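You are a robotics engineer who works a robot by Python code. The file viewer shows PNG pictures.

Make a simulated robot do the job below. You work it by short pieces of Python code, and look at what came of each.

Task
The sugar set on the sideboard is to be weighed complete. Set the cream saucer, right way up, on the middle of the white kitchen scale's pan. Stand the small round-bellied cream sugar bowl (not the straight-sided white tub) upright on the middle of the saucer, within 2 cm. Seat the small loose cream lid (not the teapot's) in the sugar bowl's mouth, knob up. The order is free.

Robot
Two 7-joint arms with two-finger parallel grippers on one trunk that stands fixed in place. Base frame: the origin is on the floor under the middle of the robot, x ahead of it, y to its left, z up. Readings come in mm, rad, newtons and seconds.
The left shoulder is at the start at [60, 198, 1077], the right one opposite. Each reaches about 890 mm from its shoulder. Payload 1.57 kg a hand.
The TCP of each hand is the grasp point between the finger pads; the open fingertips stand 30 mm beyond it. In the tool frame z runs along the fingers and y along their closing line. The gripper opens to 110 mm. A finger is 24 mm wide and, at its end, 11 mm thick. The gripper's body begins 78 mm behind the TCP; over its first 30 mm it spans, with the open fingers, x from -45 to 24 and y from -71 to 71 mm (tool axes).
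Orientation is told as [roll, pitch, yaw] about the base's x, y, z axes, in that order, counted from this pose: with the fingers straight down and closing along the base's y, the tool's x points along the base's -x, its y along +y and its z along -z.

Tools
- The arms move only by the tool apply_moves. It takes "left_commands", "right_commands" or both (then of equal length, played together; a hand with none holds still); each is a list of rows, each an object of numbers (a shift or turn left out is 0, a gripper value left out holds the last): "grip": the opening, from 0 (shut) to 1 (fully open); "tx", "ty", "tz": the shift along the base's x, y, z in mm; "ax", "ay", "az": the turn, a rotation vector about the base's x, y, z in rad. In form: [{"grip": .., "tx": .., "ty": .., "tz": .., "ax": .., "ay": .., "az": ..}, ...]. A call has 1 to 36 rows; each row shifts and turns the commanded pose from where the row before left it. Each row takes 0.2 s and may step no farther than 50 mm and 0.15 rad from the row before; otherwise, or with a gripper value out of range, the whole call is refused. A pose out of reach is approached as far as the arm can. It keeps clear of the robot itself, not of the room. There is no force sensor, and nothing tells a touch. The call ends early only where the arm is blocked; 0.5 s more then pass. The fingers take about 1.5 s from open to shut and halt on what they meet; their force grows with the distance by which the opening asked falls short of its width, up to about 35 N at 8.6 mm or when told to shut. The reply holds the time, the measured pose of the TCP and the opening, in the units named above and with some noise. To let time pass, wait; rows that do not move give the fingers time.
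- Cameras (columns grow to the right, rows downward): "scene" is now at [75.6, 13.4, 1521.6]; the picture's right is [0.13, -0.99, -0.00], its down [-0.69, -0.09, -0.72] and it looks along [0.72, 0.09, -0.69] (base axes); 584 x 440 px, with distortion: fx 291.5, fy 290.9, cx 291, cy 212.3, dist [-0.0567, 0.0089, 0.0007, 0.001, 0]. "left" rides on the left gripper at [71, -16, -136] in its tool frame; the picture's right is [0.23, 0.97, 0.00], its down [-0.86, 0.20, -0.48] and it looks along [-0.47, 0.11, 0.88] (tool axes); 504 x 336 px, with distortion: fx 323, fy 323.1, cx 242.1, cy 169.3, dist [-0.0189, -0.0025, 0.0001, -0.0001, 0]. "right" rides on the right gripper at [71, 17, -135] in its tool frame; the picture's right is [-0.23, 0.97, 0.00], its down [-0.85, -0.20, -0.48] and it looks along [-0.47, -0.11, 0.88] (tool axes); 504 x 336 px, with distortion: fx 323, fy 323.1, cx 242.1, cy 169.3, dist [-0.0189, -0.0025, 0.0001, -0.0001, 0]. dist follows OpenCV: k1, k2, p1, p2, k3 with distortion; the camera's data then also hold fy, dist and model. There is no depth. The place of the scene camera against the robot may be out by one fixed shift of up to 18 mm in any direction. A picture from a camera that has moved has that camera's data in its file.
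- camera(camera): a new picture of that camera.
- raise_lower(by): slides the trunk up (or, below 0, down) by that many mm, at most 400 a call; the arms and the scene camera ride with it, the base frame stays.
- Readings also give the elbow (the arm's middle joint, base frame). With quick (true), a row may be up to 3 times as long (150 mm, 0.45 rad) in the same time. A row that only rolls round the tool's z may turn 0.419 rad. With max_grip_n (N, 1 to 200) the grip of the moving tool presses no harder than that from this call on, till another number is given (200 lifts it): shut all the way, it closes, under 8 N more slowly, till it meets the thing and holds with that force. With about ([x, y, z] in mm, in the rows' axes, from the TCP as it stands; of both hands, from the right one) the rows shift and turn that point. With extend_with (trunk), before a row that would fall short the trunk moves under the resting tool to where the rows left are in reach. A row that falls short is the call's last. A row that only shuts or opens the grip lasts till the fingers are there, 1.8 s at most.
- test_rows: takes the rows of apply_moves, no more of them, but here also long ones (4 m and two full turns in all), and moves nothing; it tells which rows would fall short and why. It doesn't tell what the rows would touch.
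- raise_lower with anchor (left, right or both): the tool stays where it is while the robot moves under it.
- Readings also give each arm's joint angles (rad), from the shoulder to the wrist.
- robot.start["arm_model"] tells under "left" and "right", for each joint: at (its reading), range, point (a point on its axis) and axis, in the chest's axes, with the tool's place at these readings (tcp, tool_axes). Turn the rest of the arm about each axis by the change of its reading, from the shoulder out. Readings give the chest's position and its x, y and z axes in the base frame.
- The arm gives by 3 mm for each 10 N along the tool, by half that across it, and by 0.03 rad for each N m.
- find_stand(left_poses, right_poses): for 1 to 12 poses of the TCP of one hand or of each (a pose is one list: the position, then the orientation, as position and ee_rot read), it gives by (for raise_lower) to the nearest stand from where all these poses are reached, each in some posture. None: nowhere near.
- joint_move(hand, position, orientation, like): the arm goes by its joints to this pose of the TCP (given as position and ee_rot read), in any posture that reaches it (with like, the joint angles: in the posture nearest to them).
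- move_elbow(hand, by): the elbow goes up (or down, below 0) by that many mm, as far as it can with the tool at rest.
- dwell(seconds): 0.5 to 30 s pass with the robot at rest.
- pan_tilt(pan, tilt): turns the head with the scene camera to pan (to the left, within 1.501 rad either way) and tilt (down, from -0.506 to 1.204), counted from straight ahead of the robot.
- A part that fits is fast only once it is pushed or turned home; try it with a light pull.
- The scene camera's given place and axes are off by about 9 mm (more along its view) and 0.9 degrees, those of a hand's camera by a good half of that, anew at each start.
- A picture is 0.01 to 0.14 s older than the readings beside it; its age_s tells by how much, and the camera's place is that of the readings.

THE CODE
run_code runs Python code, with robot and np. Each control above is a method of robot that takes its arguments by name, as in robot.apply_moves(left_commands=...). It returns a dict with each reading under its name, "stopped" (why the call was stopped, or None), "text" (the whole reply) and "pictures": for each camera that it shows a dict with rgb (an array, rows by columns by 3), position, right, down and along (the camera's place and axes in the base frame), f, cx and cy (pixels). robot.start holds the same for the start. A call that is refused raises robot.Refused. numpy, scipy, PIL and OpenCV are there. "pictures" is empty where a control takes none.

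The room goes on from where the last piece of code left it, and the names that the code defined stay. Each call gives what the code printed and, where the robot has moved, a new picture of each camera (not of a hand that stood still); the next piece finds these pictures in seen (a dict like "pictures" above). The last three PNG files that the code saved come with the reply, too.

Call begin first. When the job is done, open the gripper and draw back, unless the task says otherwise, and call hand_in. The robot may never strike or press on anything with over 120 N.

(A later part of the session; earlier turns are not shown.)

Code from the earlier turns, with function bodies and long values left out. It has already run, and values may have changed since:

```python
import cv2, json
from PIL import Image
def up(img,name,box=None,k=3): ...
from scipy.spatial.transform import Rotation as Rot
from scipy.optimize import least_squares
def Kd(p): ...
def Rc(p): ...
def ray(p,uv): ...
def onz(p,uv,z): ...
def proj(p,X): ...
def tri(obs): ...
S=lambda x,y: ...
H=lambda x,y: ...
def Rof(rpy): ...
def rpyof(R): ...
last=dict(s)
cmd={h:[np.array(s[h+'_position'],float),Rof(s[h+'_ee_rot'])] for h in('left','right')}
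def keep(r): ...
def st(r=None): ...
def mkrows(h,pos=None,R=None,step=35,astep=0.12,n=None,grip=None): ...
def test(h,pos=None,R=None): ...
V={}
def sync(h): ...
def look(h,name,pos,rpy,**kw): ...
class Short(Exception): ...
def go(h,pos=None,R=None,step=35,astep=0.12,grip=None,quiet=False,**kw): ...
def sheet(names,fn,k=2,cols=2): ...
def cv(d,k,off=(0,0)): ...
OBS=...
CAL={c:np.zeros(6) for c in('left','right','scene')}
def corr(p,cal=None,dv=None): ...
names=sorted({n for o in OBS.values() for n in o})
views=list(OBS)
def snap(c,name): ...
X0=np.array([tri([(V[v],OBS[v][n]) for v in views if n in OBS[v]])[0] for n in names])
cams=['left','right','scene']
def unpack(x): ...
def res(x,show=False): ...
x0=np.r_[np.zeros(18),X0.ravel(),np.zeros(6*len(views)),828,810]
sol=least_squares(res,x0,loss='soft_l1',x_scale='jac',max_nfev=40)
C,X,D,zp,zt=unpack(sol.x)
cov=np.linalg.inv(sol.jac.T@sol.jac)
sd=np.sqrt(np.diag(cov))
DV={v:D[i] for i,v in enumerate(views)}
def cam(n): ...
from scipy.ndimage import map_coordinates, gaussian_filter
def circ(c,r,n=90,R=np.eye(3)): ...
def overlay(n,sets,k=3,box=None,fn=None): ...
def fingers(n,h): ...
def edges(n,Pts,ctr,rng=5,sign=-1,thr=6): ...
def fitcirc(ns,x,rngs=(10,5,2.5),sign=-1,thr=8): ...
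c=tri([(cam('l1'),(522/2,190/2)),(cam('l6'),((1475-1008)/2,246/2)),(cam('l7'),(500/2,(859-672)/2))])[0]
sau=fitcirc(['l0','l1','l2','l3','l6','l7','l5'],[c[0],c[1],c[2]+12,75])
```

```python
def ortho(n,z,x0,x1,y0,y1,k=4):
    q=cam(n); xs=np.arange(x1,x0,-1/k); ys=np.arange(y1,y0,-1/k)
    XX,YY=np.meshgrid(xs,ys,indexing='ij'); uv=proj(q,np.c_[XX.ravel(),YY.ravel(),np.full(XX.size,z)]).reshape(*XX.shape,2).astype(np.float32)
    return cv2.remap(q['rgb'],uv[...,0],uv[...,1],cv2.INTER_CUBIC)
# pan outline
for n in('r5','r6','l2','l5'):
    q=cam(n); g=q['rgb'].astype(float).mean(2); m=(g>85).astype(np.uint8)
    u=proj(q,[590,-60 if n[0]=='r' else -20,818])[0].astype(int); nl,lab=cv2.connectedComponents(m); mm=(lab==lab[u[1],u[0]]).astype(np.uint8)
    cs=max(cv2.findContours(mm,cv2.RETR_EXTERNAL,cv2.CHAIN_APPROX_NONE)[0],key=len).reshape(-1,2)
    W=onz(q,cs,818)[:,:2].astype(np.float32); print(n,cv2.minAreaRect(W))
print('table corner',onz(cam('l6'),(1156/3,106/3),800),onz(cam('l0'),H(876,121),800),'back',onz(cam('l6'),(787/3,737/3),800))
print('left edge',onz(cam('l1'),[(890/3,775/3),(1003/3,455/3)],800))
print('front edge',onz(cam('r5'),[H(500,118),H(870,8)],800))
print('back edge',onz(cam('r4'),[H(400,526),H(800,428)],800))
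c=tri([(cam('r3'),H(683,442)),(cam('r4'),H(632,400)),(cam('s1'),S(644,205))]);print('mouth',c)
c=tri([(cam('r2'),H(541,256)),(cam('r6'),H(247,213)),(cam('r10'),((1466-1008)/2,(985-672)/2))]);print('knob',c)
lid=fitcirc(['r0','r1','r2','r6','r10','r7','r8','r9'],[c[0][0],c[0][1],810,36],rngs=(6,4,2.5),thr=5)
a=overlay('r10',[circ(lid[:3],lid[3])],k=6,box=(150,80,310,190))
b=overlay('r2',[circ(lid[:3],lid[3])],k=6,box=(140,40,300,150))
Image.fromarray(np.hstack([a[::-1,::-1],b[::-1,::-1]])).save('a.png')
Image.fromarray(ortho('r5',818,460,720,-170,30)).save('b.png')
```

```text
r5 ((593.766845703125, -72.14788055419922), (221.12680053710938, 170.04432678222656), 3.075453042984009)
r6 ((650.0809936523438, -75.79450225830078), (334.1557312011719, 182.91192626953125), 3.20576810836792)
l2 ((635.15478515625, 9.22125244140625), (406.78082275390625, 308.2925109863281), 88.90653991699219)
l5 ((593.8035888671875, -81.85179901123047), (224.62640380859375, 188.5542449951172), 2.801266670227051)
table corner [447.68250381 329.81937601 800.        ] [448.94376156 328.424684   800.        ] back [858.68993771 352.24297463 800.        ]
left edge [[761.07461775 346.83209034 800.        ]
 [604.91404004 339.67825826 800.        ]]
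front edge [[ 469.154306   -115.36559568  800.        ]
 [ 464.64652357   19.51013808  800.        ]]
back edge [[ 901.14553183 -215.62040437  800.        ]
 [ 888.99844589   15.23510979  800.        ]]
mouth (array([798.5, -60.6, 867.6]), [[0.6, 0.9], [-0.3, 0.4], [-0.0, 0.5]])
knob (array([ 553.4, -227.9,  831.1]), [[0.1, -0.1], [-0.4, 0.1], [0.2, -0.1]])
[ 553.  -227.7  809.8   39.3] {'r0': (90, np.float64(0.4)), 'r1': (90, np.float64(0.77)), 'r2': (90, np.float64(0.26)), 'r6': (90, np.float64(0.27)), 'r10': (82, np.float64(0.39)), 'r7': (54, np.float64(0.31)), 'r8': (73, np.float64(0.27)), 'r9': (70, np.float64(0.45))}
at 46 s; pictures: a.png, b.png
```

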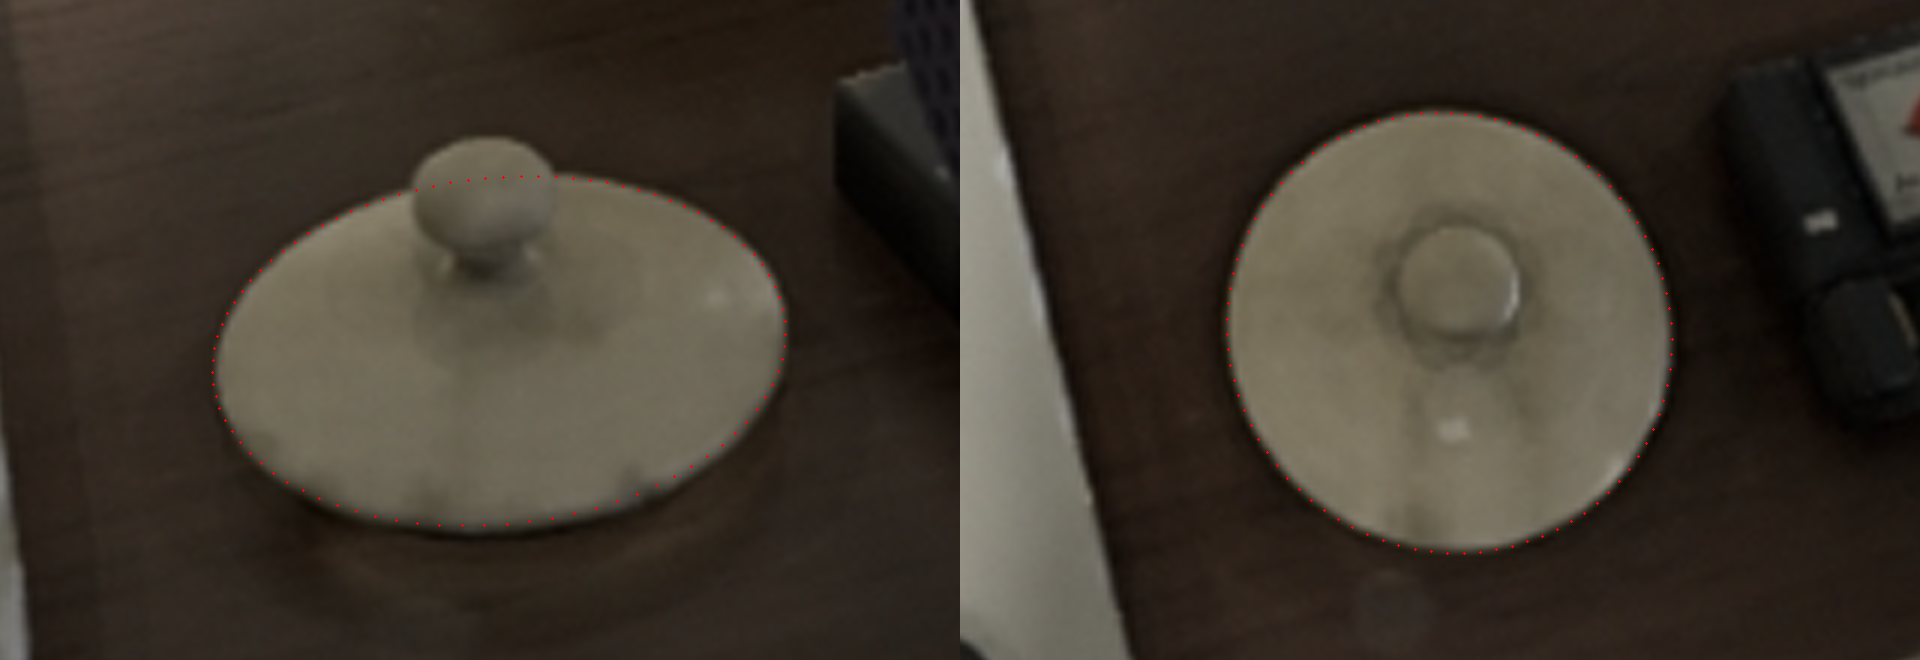

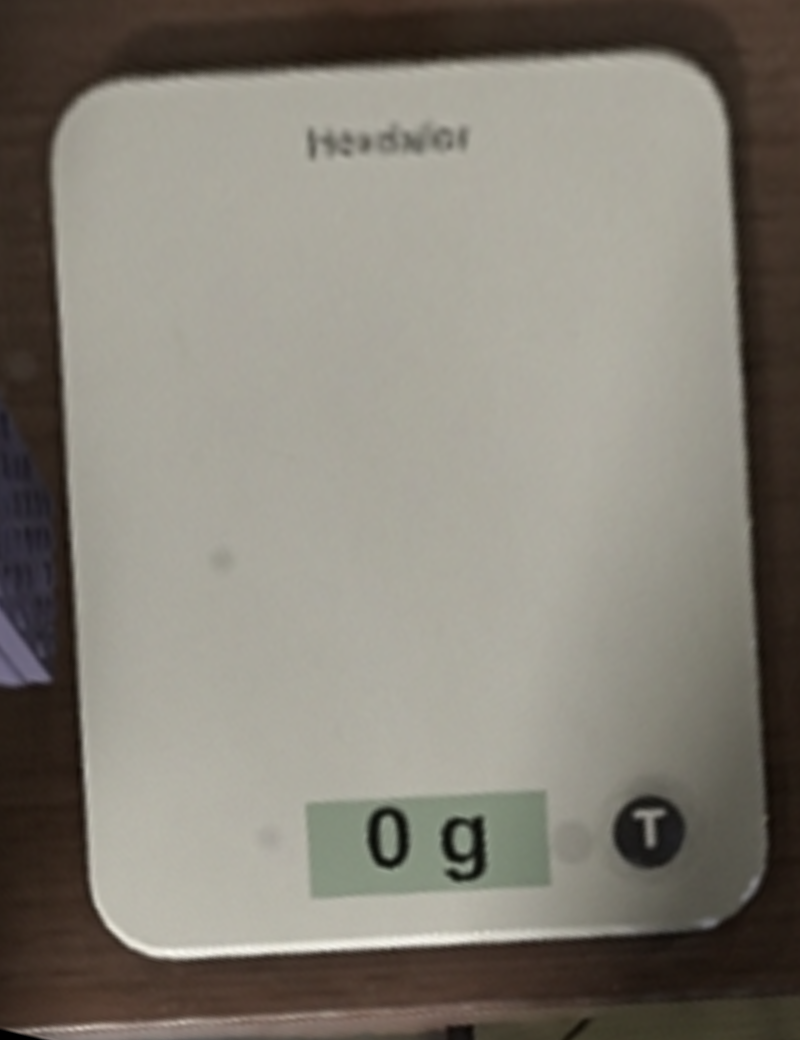

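```python
def Rside(th,yaw): # th: degrees below horizontal; yaw 0 = fingers toward -y, 90 = toward +x
    return Rof([-(np.pi/2-np.radians(th)),0,np.radians(yaw)])
def testpath(h,poses):
    save=[cmd[h][0].copy(),cmd[h][1].copy()]; rows=[]
    for p,R in poses:
        rr,p,R=mkrows(h,p,R,n=1); rows+=rr; cmd[h]=[p,R]
    cmd[h]=save
    print(robot.test_rows(**{h+'_commands':rows})['text'])
for yaw in (35,45,55):
    R=Rside(25,yaw); d=R[:,2].copy(); d[2]=0; d/=np.linalg.norm(d)
    g=np.array([563.2,245.4,827])-87*d; pl=np.array([600,-72,845])-87*d
    print(yaw,g.round())
    testpath('left',[(g-60*R[:,2]+[0,0,70],R),(g-60*R[:,2],R),(g,R),(g+[0,0,70],R),(pl+[0,0,50],R),(pl,R),(pl-60*R[:,2],R)])
R=Rside(25,45)
testpath('left',[([470,370,920],R),([470,380,880],Rside(5,45)),([470,380,805],Rside(5,45))])
```

```text
35 [513. 317. 827.]
every row is in reach
45 [502. 307. 827.]
every row is in reach
55 [492. 295. 827.]
every row is in reach
every row is in reach
at 46 s; pictures: scene
```

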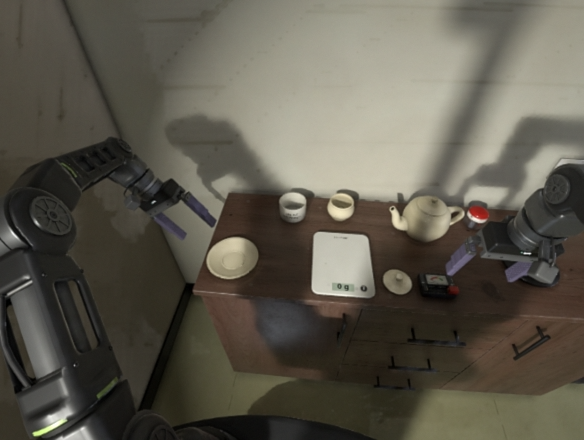

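```python
R=Rside(25,45)
go('left',[470,360,930],R)
go('left',grip=0.2)
go('left',[450,360,880],R); keep(robot.dwell(seconds=0.5)); snap('left','l8'); snap('scene','s2')
st()
overlay('l8',[fingers('l8','left'),circ(sau[:3],sau[3])],fn='a.png')
up(V['s2']['rgb'],'b.png',(40,160,300,340),5)
```

```text
left at [469.3, 361.6, 931.2] [-1.133, -0.003, 0.789] w 110.1 err [-0.7  1.6  1.2] [ 0.003 -0.001  0.004]
left at [469.3, 361.6, 931.9] [-1.13, 0.0, 0.788] w 22.3 err [-0.7  1.6  1.9] [0.003 0.003 0.003]
left at [449.5, 360.5, 880.7] [-1.131, 0.0, 0.79] w 22.3 err [-0.5  0.5  0.7] [0.002 0.002 0.005]
left [449.6, 360.1, 880.9] [-1.131, 0.001, 0.79] 22.3 elbow [145.2, 422.6, 1273.2] q [1.066, 0.449, 0.129, 2.021, 1.072, 1.025, -1.066]
right [449.0, -327.8, 1041.6] [-0.001, -0.206, -0.005] 110.4 elbow [66.9, -328.8, 1358.5] q [-0.623, -0.099, -0.731, 1.97, -0.45, 1.031, 0.045]
t 51.1 chest [1.2, 0.8, 1076.7] stopped None
at 51 s; pictures: scene, left, a.png, b.png
```

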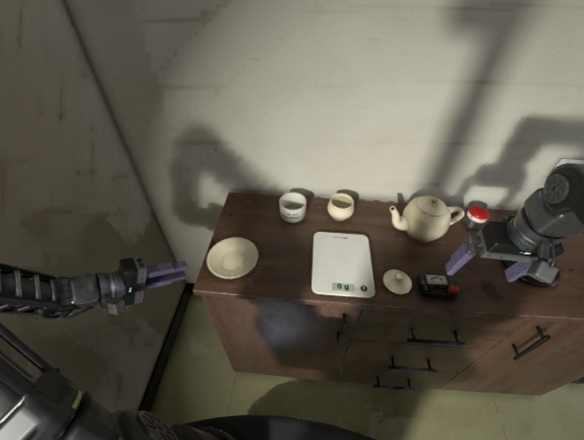

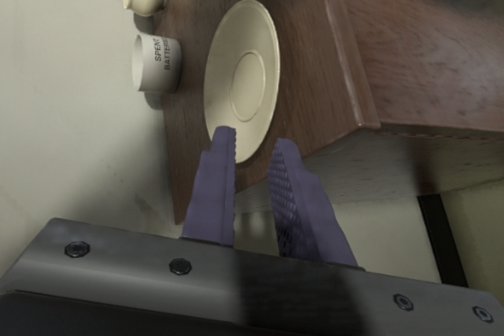

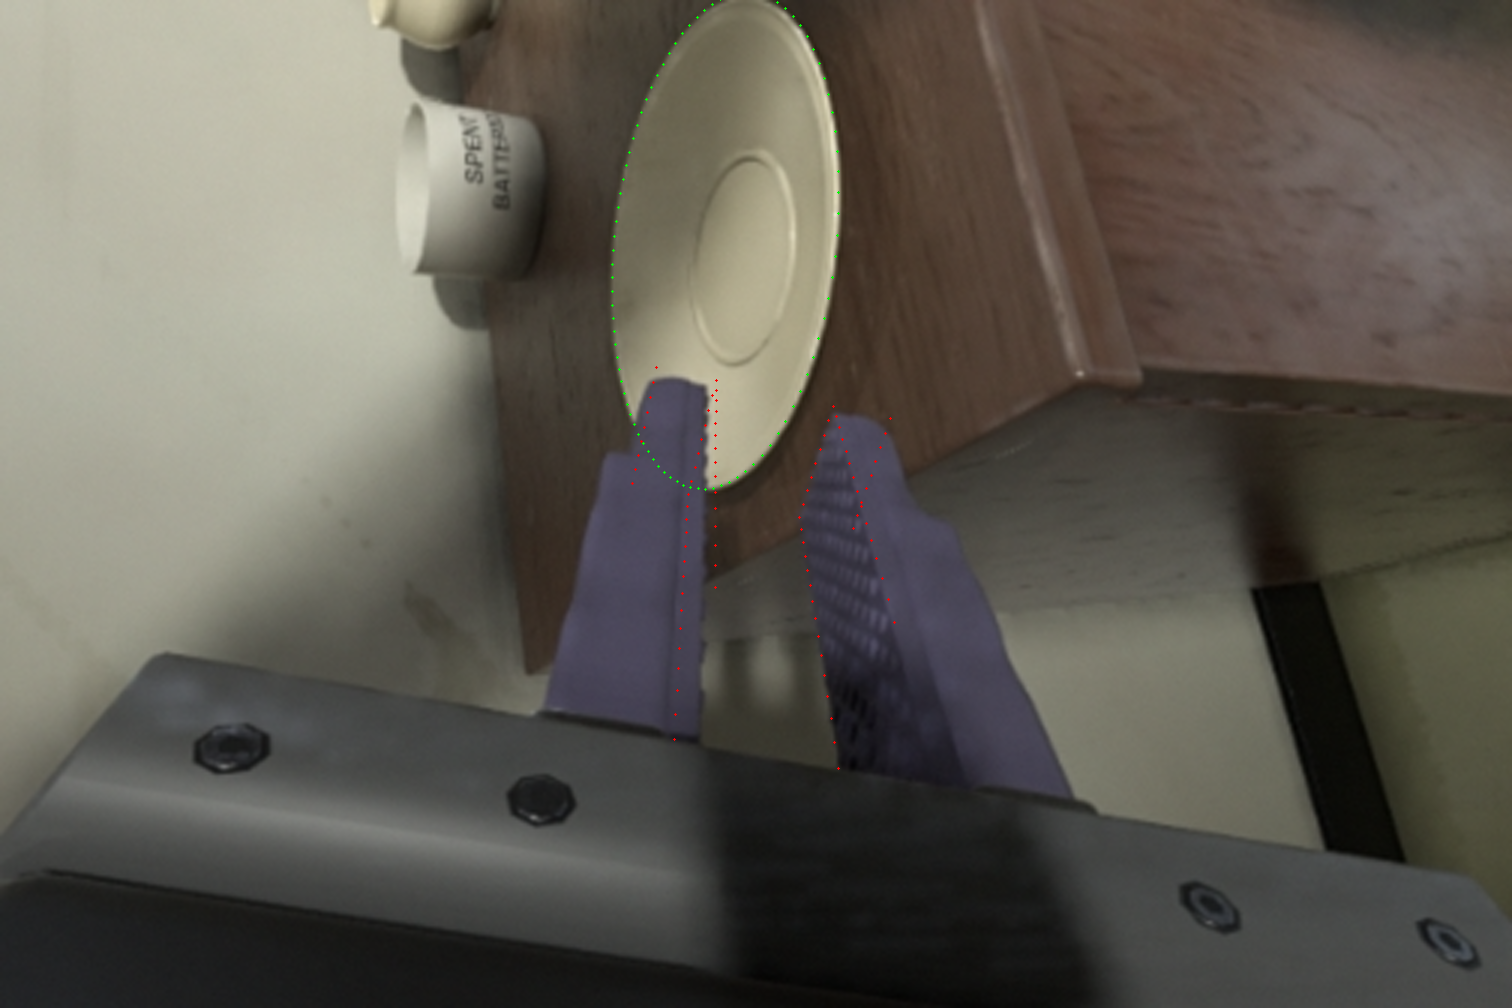

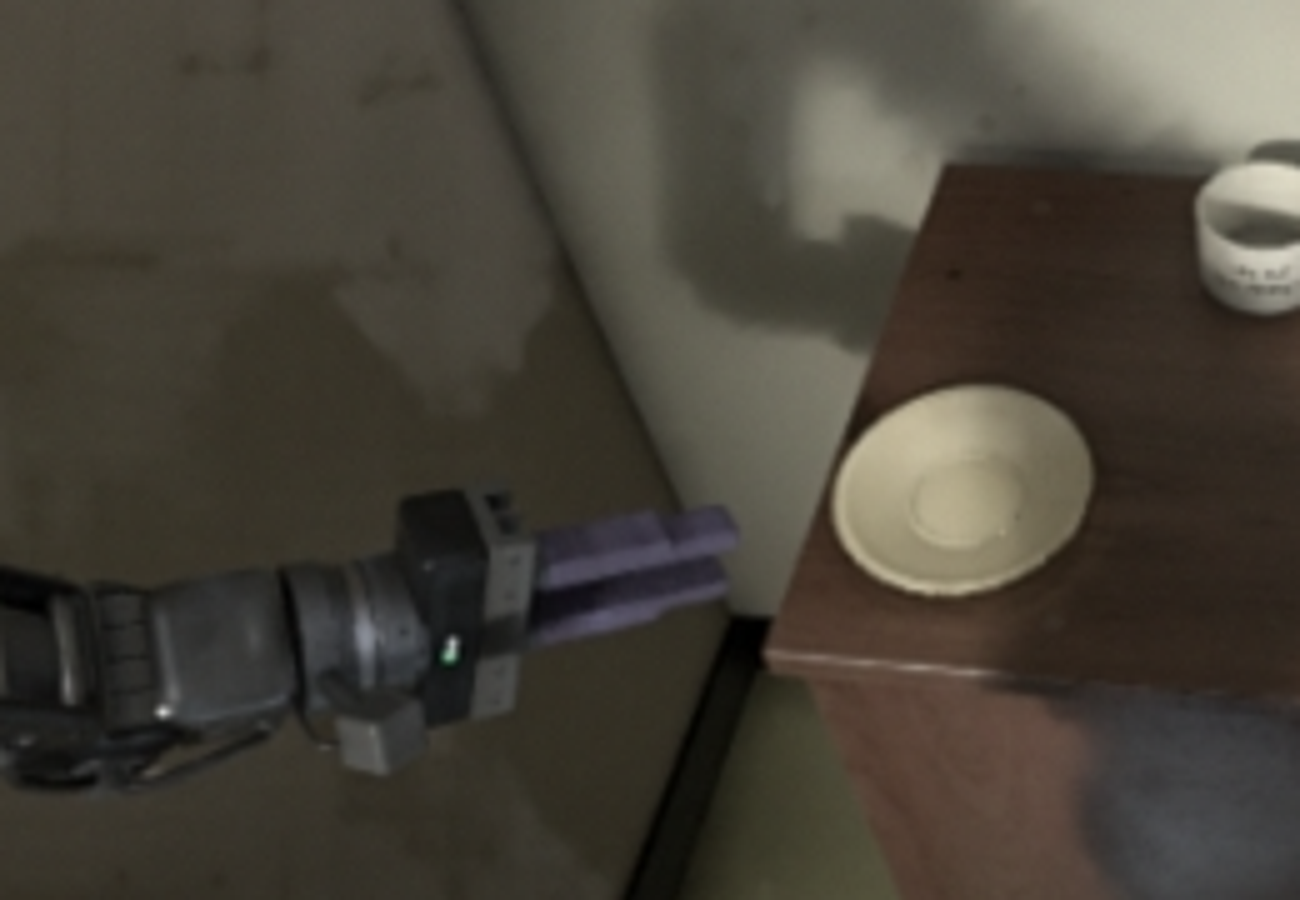

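```python
go('left',[450,385,880],Rside(10,45))
go('left',[460,385,790],Rside(8,45),step=25); keep(robot.dwell(seconds=0.5)); snap('left','l9')
q=cam('l9'); print(q['position'])
# profile grid in the plane through the saucer's axis, square to the view
d=sau[:3]-q['position']; d[2]=0; d/=np.linalg.norm(d); t=np.array([d[1],-d[0],0])
def profile(n,c,r=85,z0=790,z1=835,k=10):
    q=cam(n); d=np.array([c[0],c[1],0])-q['position']; d[2]=0; d/=np.linalg.norm(d); t=np.array([d[1],-d[0],0])
    ZZ,UU=np.meshgrid(np.arange(z1,z0,-1/k),np.arange(-r,r,1/k),indexing='ij')
    Pp=np.array([c[0],c[1],0])+UU.reshape(-1,1)*t+ZZ.reshape(-1,1)*[0,0,1]
    uv=proj(q,Pp).reshape(*ZZ.shape,2).astype(np.float32); im=cv2.remap(q['rgb'],uv[...,0],uv[...,1],cv2.INTER_CUBIC)
    for z in range(int(np.ceil(z0/10)*10),int(z1),10):
        for u in range(-int(r//10)*10,int(r),10):
            cv2.circle(im,(int((u+r)*k),int((z1-z)*k)),2,(255,0,0),-1)
        cv2.putText(im,str(z),(0,int((z1-z)*k)),0,0.6,(0,255,0),1)
    return im
Image.fromarray(profile('l9',sau)).save('a.png')
overlay('l9',[fingers('l9','left'),circ(sau[:3],sau[3])],fn='b.png')
st()
```

```text
left at [450.4, 385.7, 882.8] [-1.397, -0.001, 0.785] w 22.3 err [0.4 0.7 2.8] [ 0.    -0.001 -0.   ]
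left at [458.8, 386.0, 792.4] [-1.432, 0.0, 0.783] w 22.3 err [-1.2  1.   2.4] [-0.001 -0.001 -0.002]
[313.16917829 426.59228444 835.53240777]
left [460.7, 386.0, 791.8] [-1.429, 0.002, 0.783] 22.3 elbow [150.9, 489.1, 1126.6] q [1.267, 0.96, 0.251, 1.641, 1.014, 1.229, -1.206]
right [449.0, -327.6, 1041.7] [-0.001, -0.206, -0.005] 110.4 elbow [71.6, -325.6, 1357.7] q [-0.623, -0.099, -0.731, 1.969, -0.452, 1.031, 0.045]
t 53.9 chest [1.2, 1.0, 1076.3] stopped None
at 54 s; pictures: scene, left, a.png, b.png
```

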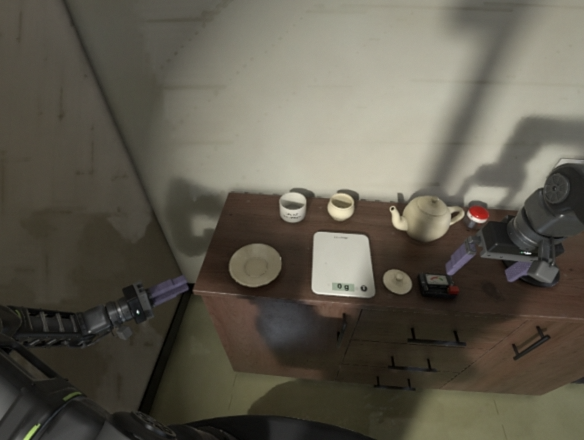

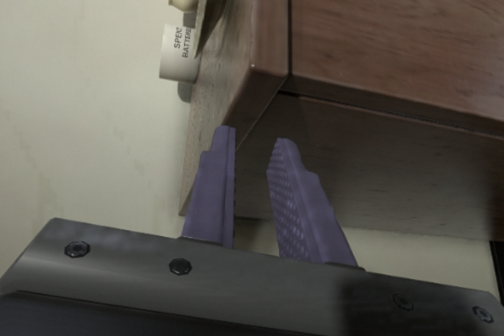

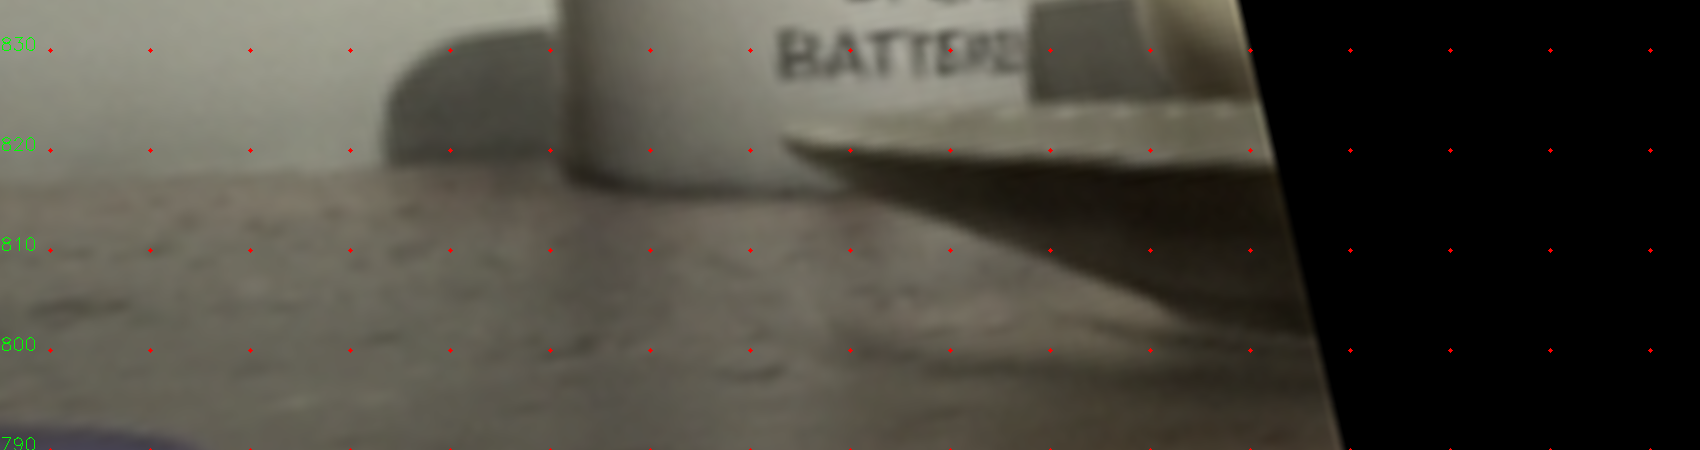

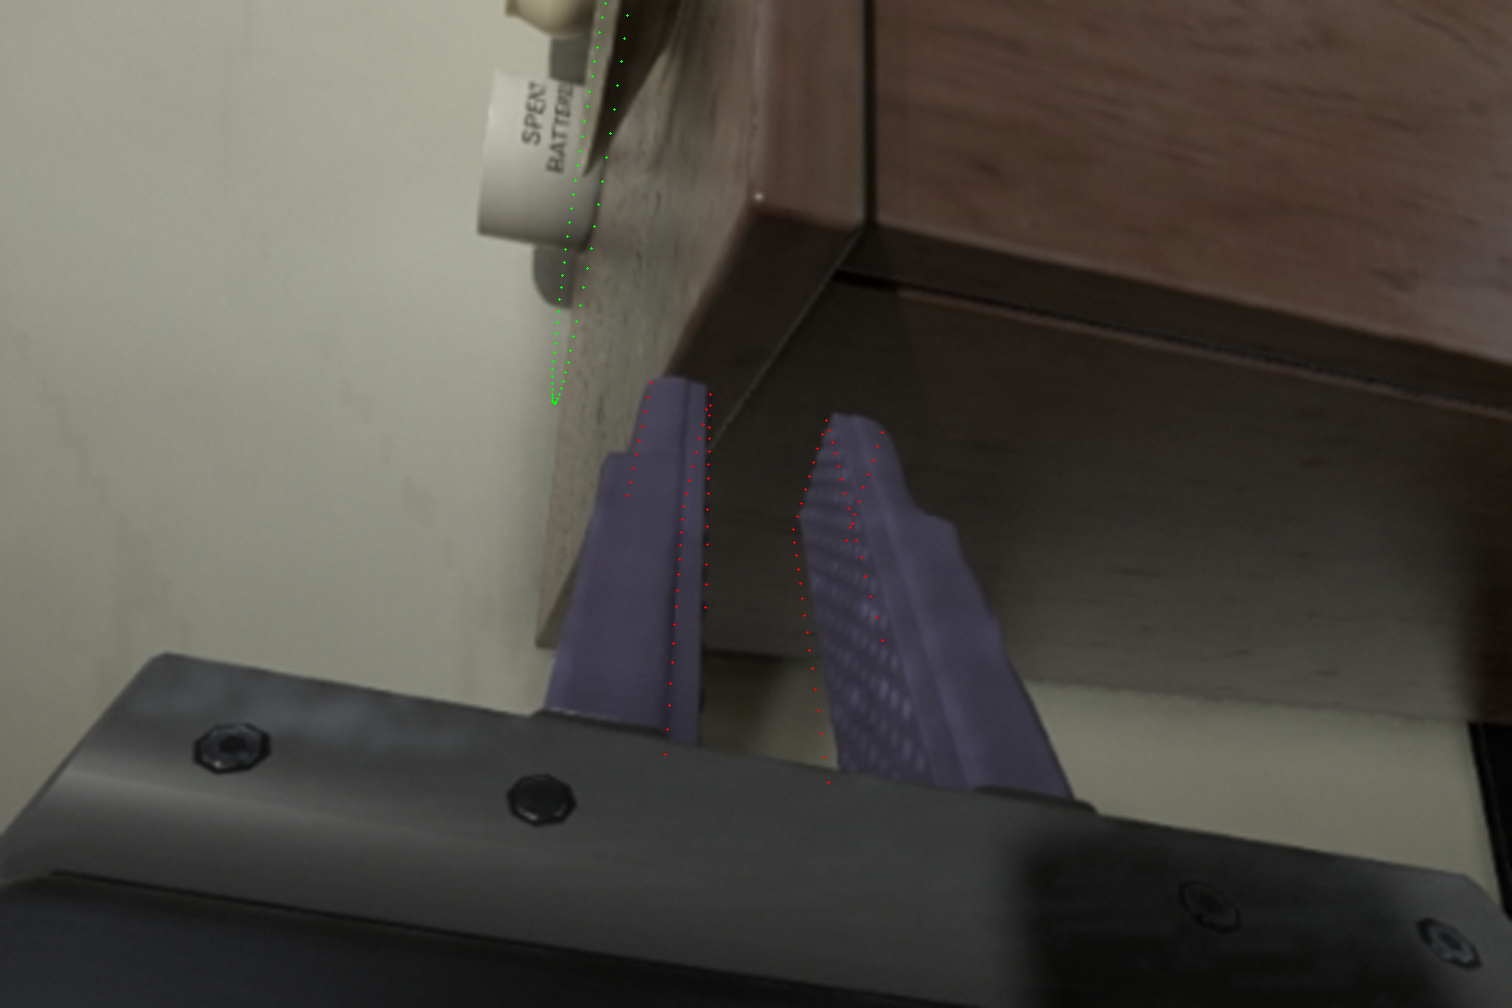

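```python
snap('scene','s3')
a=cv2.resize(V['s2']['rgb'][170:320,170:400],None,fx=5,fy=5,interpolation=cv2.INTER_CUBIC)
b=cv2.resize(V['s3']['rgb'][170:320,170:400],None,fx=5,fy=5,interpolation=cv2.INTER_CUBIC)
Image.fromarray(np.vstack([a,b])).save('a.png')
df=np.abs(V['s2']['rgb'].astype(int)-V['s3']['rgb'].astype(int)).clip(0,85).astype(np.uint8)*3
up(df,'b.png',None,2.5)
print(onz(cam('s2'),(232,257),820),onz(cam('s3'),(255,264),820))
print(last['text'])
```

```text
[562.38856752 248.20489812 820.        ] [547.43932174 175.80600726 820.        ]
time_s: 53.9
left_position: [460.7, 386.0, 791.8]
left_ee_rot: [-1.429, 0.002, 0.783]
left_width: 22.3
left_joint angles: [1.267, 0.96, 0.251, 1.641, 1.014, 1.229, -1.206]
left_elbow: [150.9, 489.1, 1126.6]
right_position: [449.0, -327.6, 1041.7]
right_ee_rot: [-0.001, -0.206, -0.005]
right_width: 110.4
right_joint angles: [-0.623, -0.099, -0.731, 1.969, -0.452, 1.031, 0.045]
right_elbow: [71.6, -325.6, 1357.7]
trunk travel left (down, up): [-525.0, 65.0]
chest position: [1.2, 1.0, 1076.3]
chest axes: [[1.0, 0.0, -0.001], [0.0, 1.0, -0.0006], [0.001, 0.0006, 1.0]]
head pan, tilt: [0.127, 0.764]
at 54 s; pictures: a.png, b.png
```

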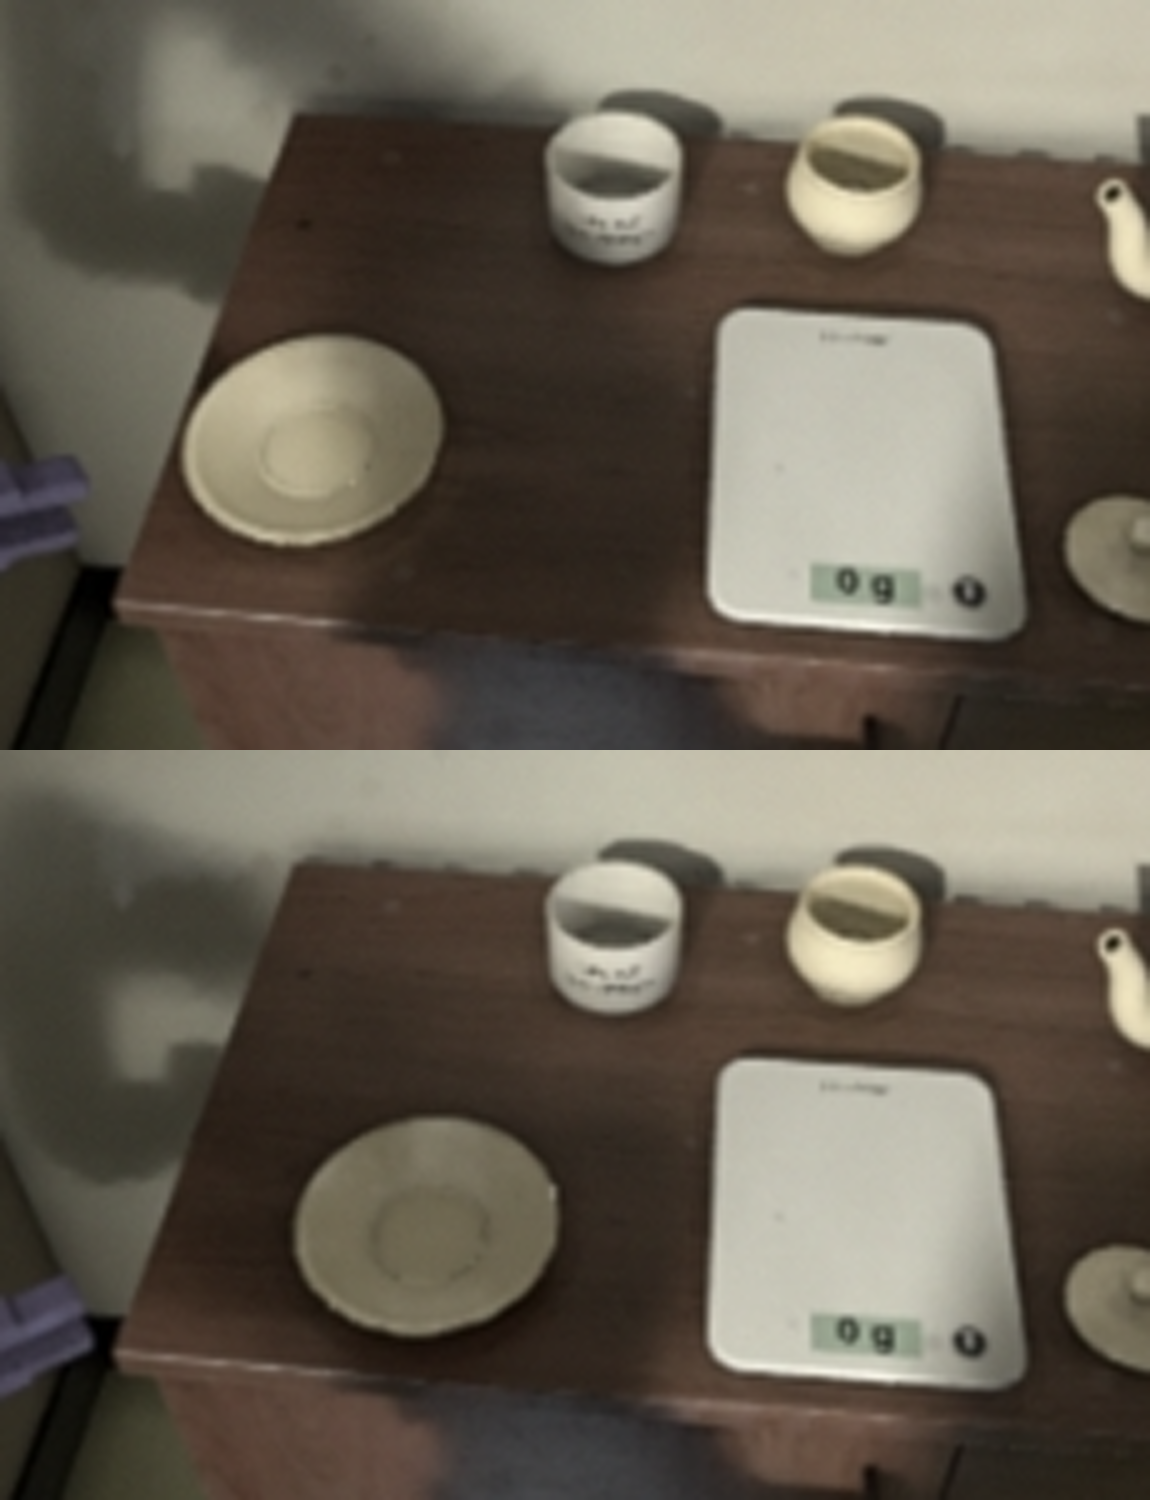

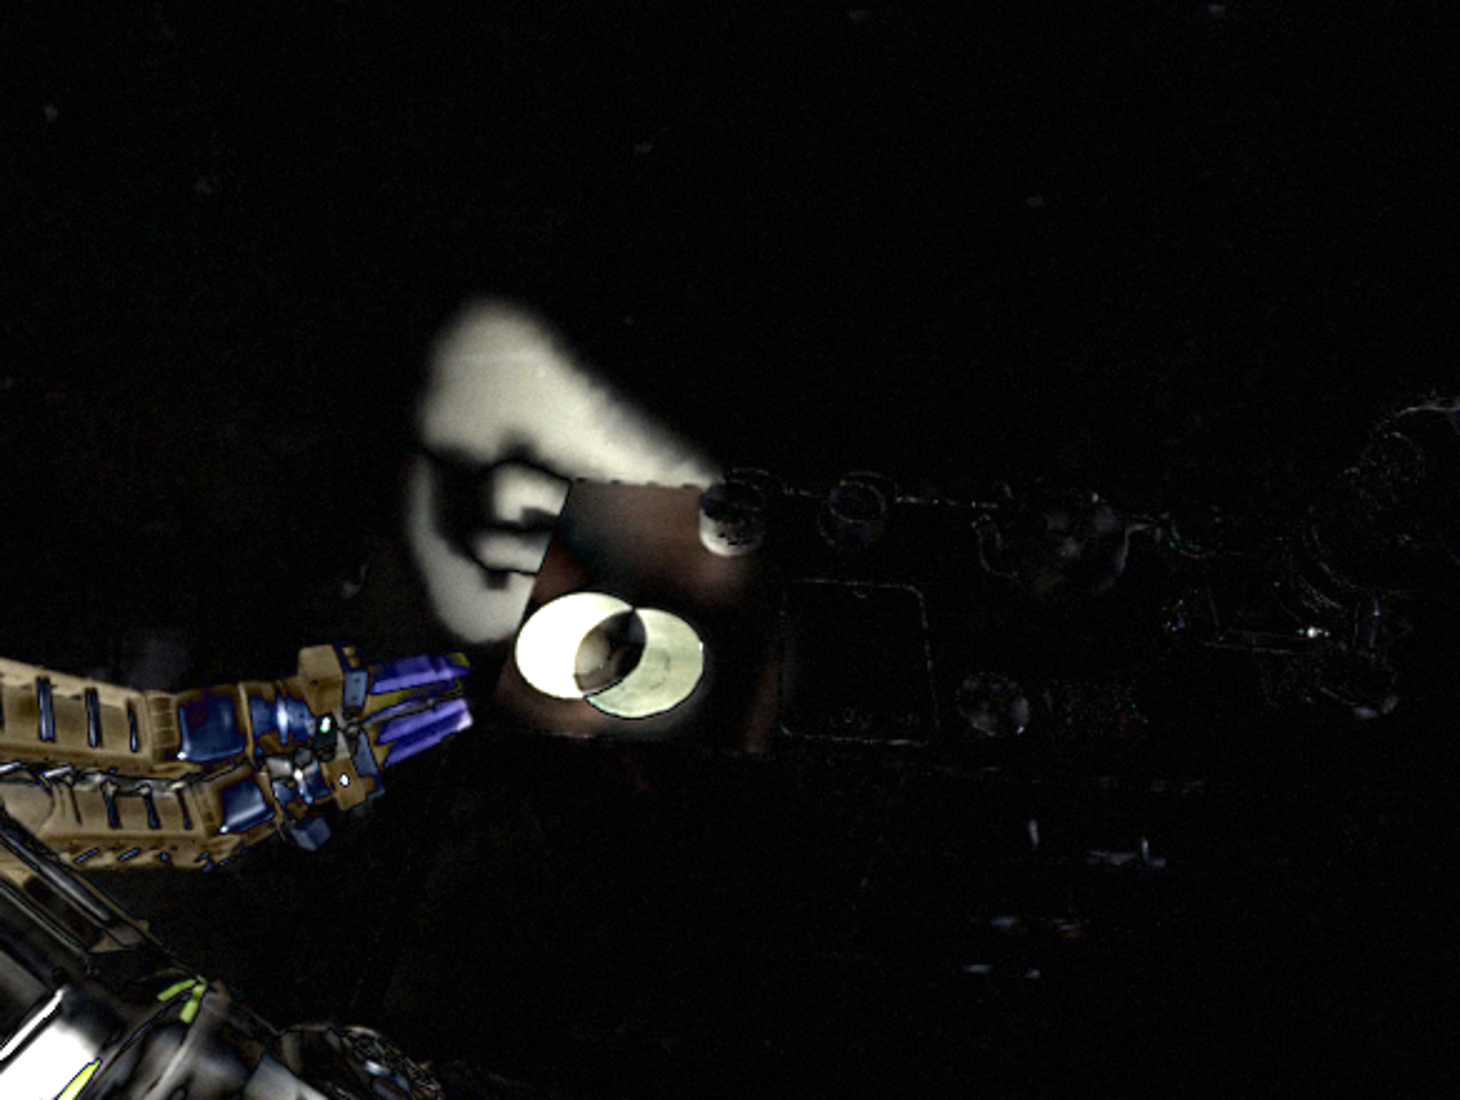

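```python
go('left',[450,385,885],Rside(10,45))
go('left',[455,300,890],Rside(25,45)); keep(robot.dwell(seconds=0.5)); snap('left','l10')
go('left',[500,230,930],Rside(50,45)); keep(robot.dwell(seconds=0.5)); snap('left','l11'); snap('scene','s4')
sau0=sau.copy()
sau=fitcirc(['l10','l11'],[546,174,820,75],rngs=(8,4,2.5),thr=5)
overlay('l10',[fingers('l10','left'),circ(sau[:3],sau[3])],fn='a.png')
overlay('l11',[fingers('l11','left'),circ(sau[:3],sau[3])],fn='b.png')
Image.fromarray(profile('l9',sau)).save('c.png')
st()
```

```text
left at [450.9, 385.8, 887.0] [-1.392, 0.001, 0.789] w 22.3 err [0.9 0.8 2. ] [0.002 0.004 0.004]
left at [452.5, 301.6, 893.0] [-1.137, 0.004, 0.786] w 22.3 err [-2.5  1.6  3. ] [-0.005  0.001  0.001]
left at [498.6, 231.2, 931.4] [-0.693, 0.003, 0.784] w 22.3 err [-1.4  1.2  1.4] [ 0.002  0.006 -0.001]
[548.9 173.6 819.7  75.5] {'l10': (63, np.float64(0.62)), 'l11': (69, np.float64(0.32))}
left [500.3, 230.2, 933.1] [-0.692, 0.001, 0.783] 22.3 elbow [135.1, 342.3, 1341.0] q [0.66, 0.168, 0.332, 2.183, 0.588, 0.475, -0.131]
right [448.9, -330.1, 1041.3] [-0.001, -0.206, -0.005] 110.4 elbow [71.6, -325.6, 1357.7] q [-0.623, -0.099, -0.731, 1.969, -0.452, 1.031, 0.045]
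t 58.5 chest [1.3, 0.3, 1076.3] stopped None
at 58 s; pictures: scene, left, a.png, b.png, c.png
```

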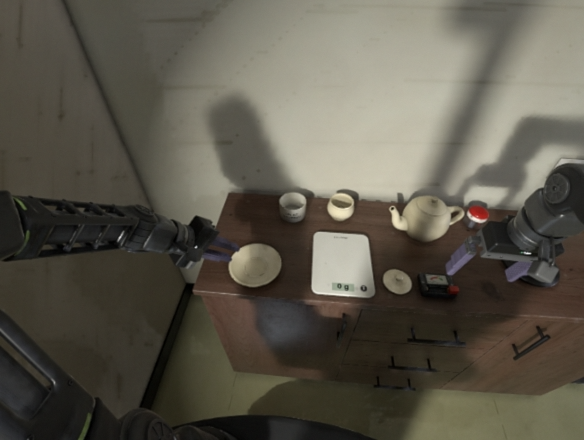

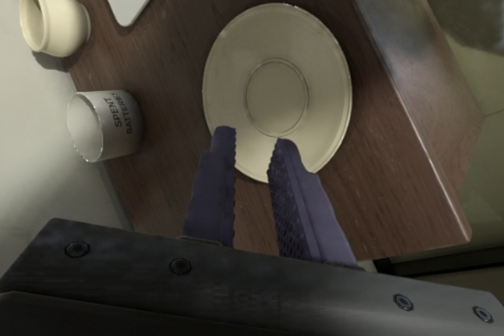

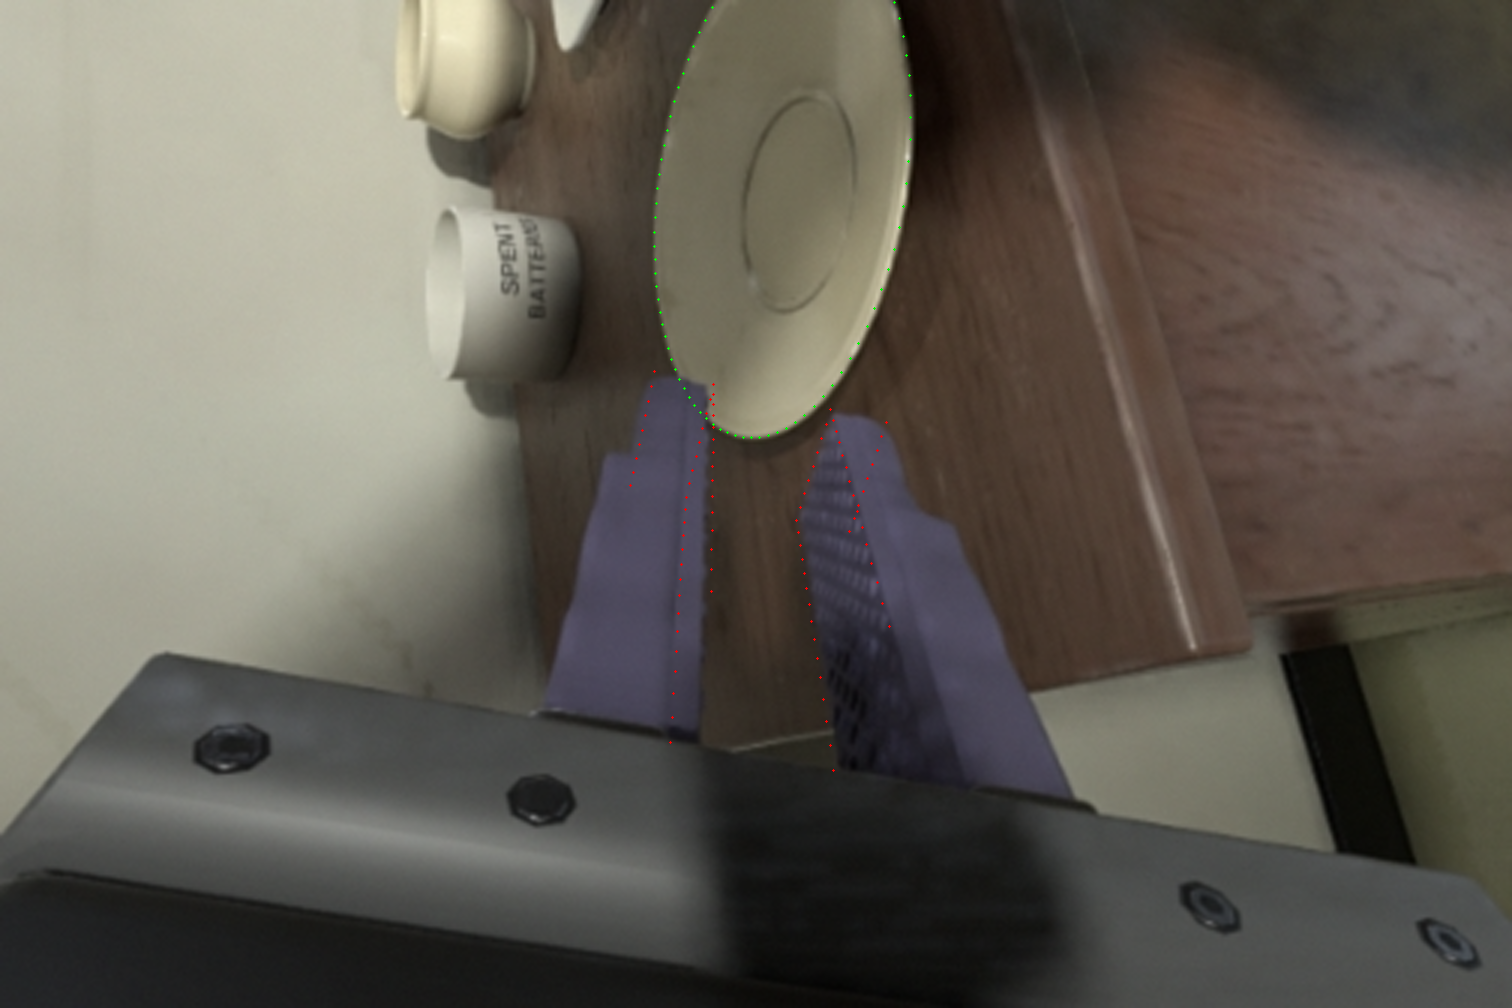

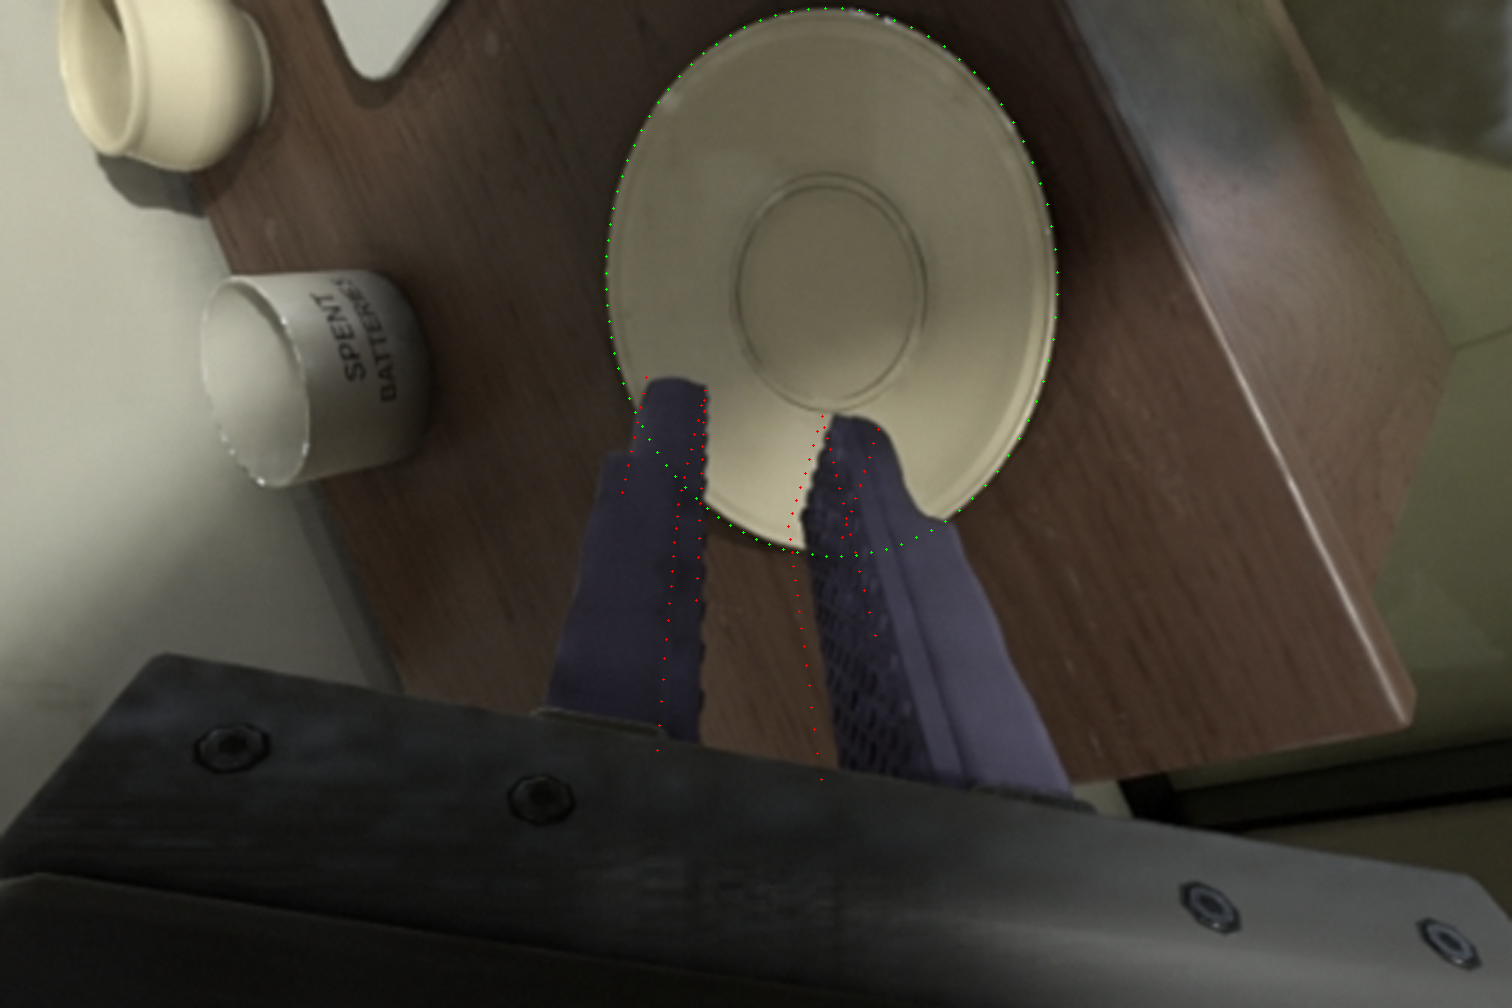

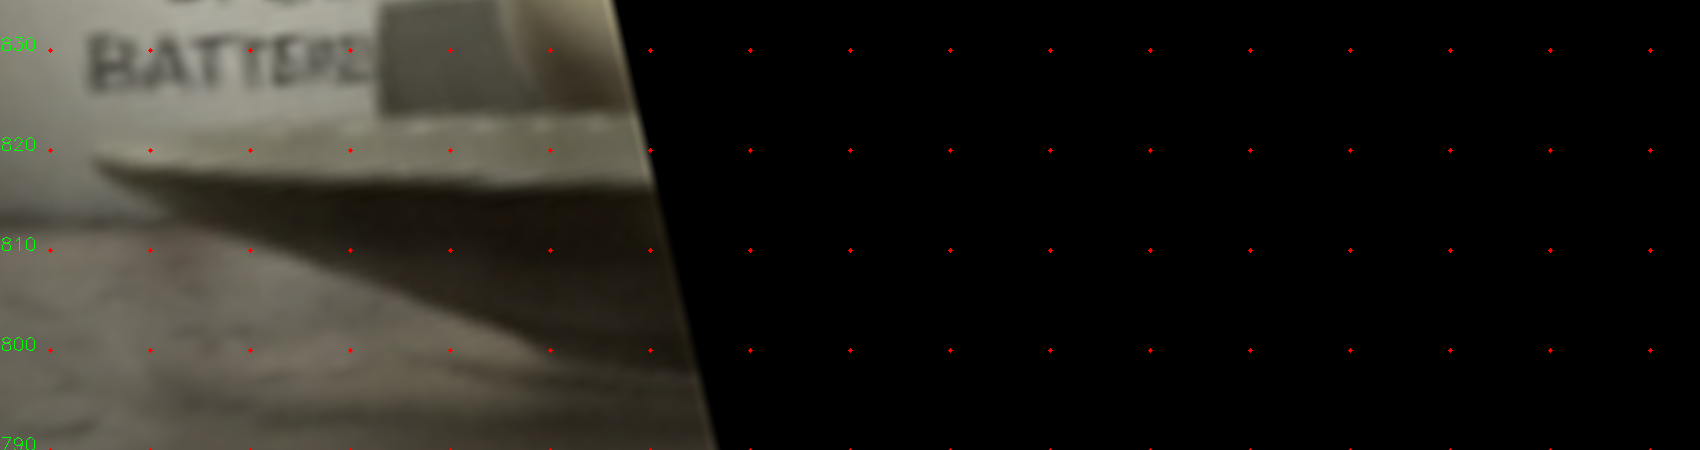

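```python
def meas(h,n=3):
    Ps=[];Rs=[]
    for i in range(n):
        r=keep(robot.dwell(seconds=0.5)); Ps.append(r[h+'_position']); Rs.append(r[h+'_ee_rot'])
    return np.mean(Ps,0),Rof(np.mean(Rs,0)),r[h+'_width'],np.std(Ps,0)
R=Rside(24,45); dirv=np.array([1,-1,0])/np.sqrt(2)
def tcp_for(c,r,z,R,w):
    L=np.array([c[0],c[1],z])-r*dirv
    return L-30*R[:,2]-w/2*R[:,1]
def report(c):
    p,Rm,w,sd=meas('left'); L=p+30*Rm[:,2]+w/2*Rm[:,1]; rel=L-np.array([c[0],c[1],0])
    print('tcp',p.round(1),'sd',sd.round(1),'cmd',cmd['left'][0].round(1),'w',w,'L r',round(-rel@dirv,1),'side',round(rel@np.array([1,1,0])/2**.5,1),'z',L[2].round(1),'low',(L+11*Rm[:,1])[2].round(1),'th',np.degrees(np.arcsin(-Rm[2,2])).round(1))
    return p,Rm,w
W=14
pp=[tcp_for(sau,95,860,R,W),tcp_for(sau,90,820,R,W),tcp_for(sau,62,811,R,W)]
testpath('left',[(p,R) for p in pp])
go('left',pp[0],R,grip=W/110.); go('left',pp[1],R,step=12)
report(sau); snap('left','l12')
overlay('l12',[fingers('l12','left'),circ(sau[:3],sau[3])],fn='a.png')
st()
```

```text
every row is in reach
left at [464.1, 258.6, 882.0] [-1.151, -0.002, 0.784] w 14.2 err [-0.3  0.4  3.4] [ 0.002 -0.001 -0.001]
left at [467.4, 254.8, 839.8] [-1.149, -0.002, 0.784] w 14.2 err [-0.5  0.2  1.2] [ 0.003  0.001 -0.001]
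tcp [467.2 254.8 840. ] sd [0. 0. 0.] cmd [467.9 254.6 838.6] w 14.2 L r 90.7 side -0.4 z 821.2 low 811.2 th 24.2
left [467.2, 254.8, 840.0] [-1.149, -0.002, 0.782] 14.2 elbow [156.7, 444.1, 1237.3] q [1.134, 0.59, 0.382, 2.206, 1.295, 0.735, -1.349]
right [448.9, -329.7, 1041.4] [-0.001, -0.206, -0.005] 110.4 elbow [71.6, -325.6, 1357.7] q [-0.623, -0.099, -0.731, 1.969, -0.452, 1.031, 0.045]
t 62.3 chest [1.2, 0.6, 1076.3] stopped None
at 62 s; pictures: scene, left, a.png
```

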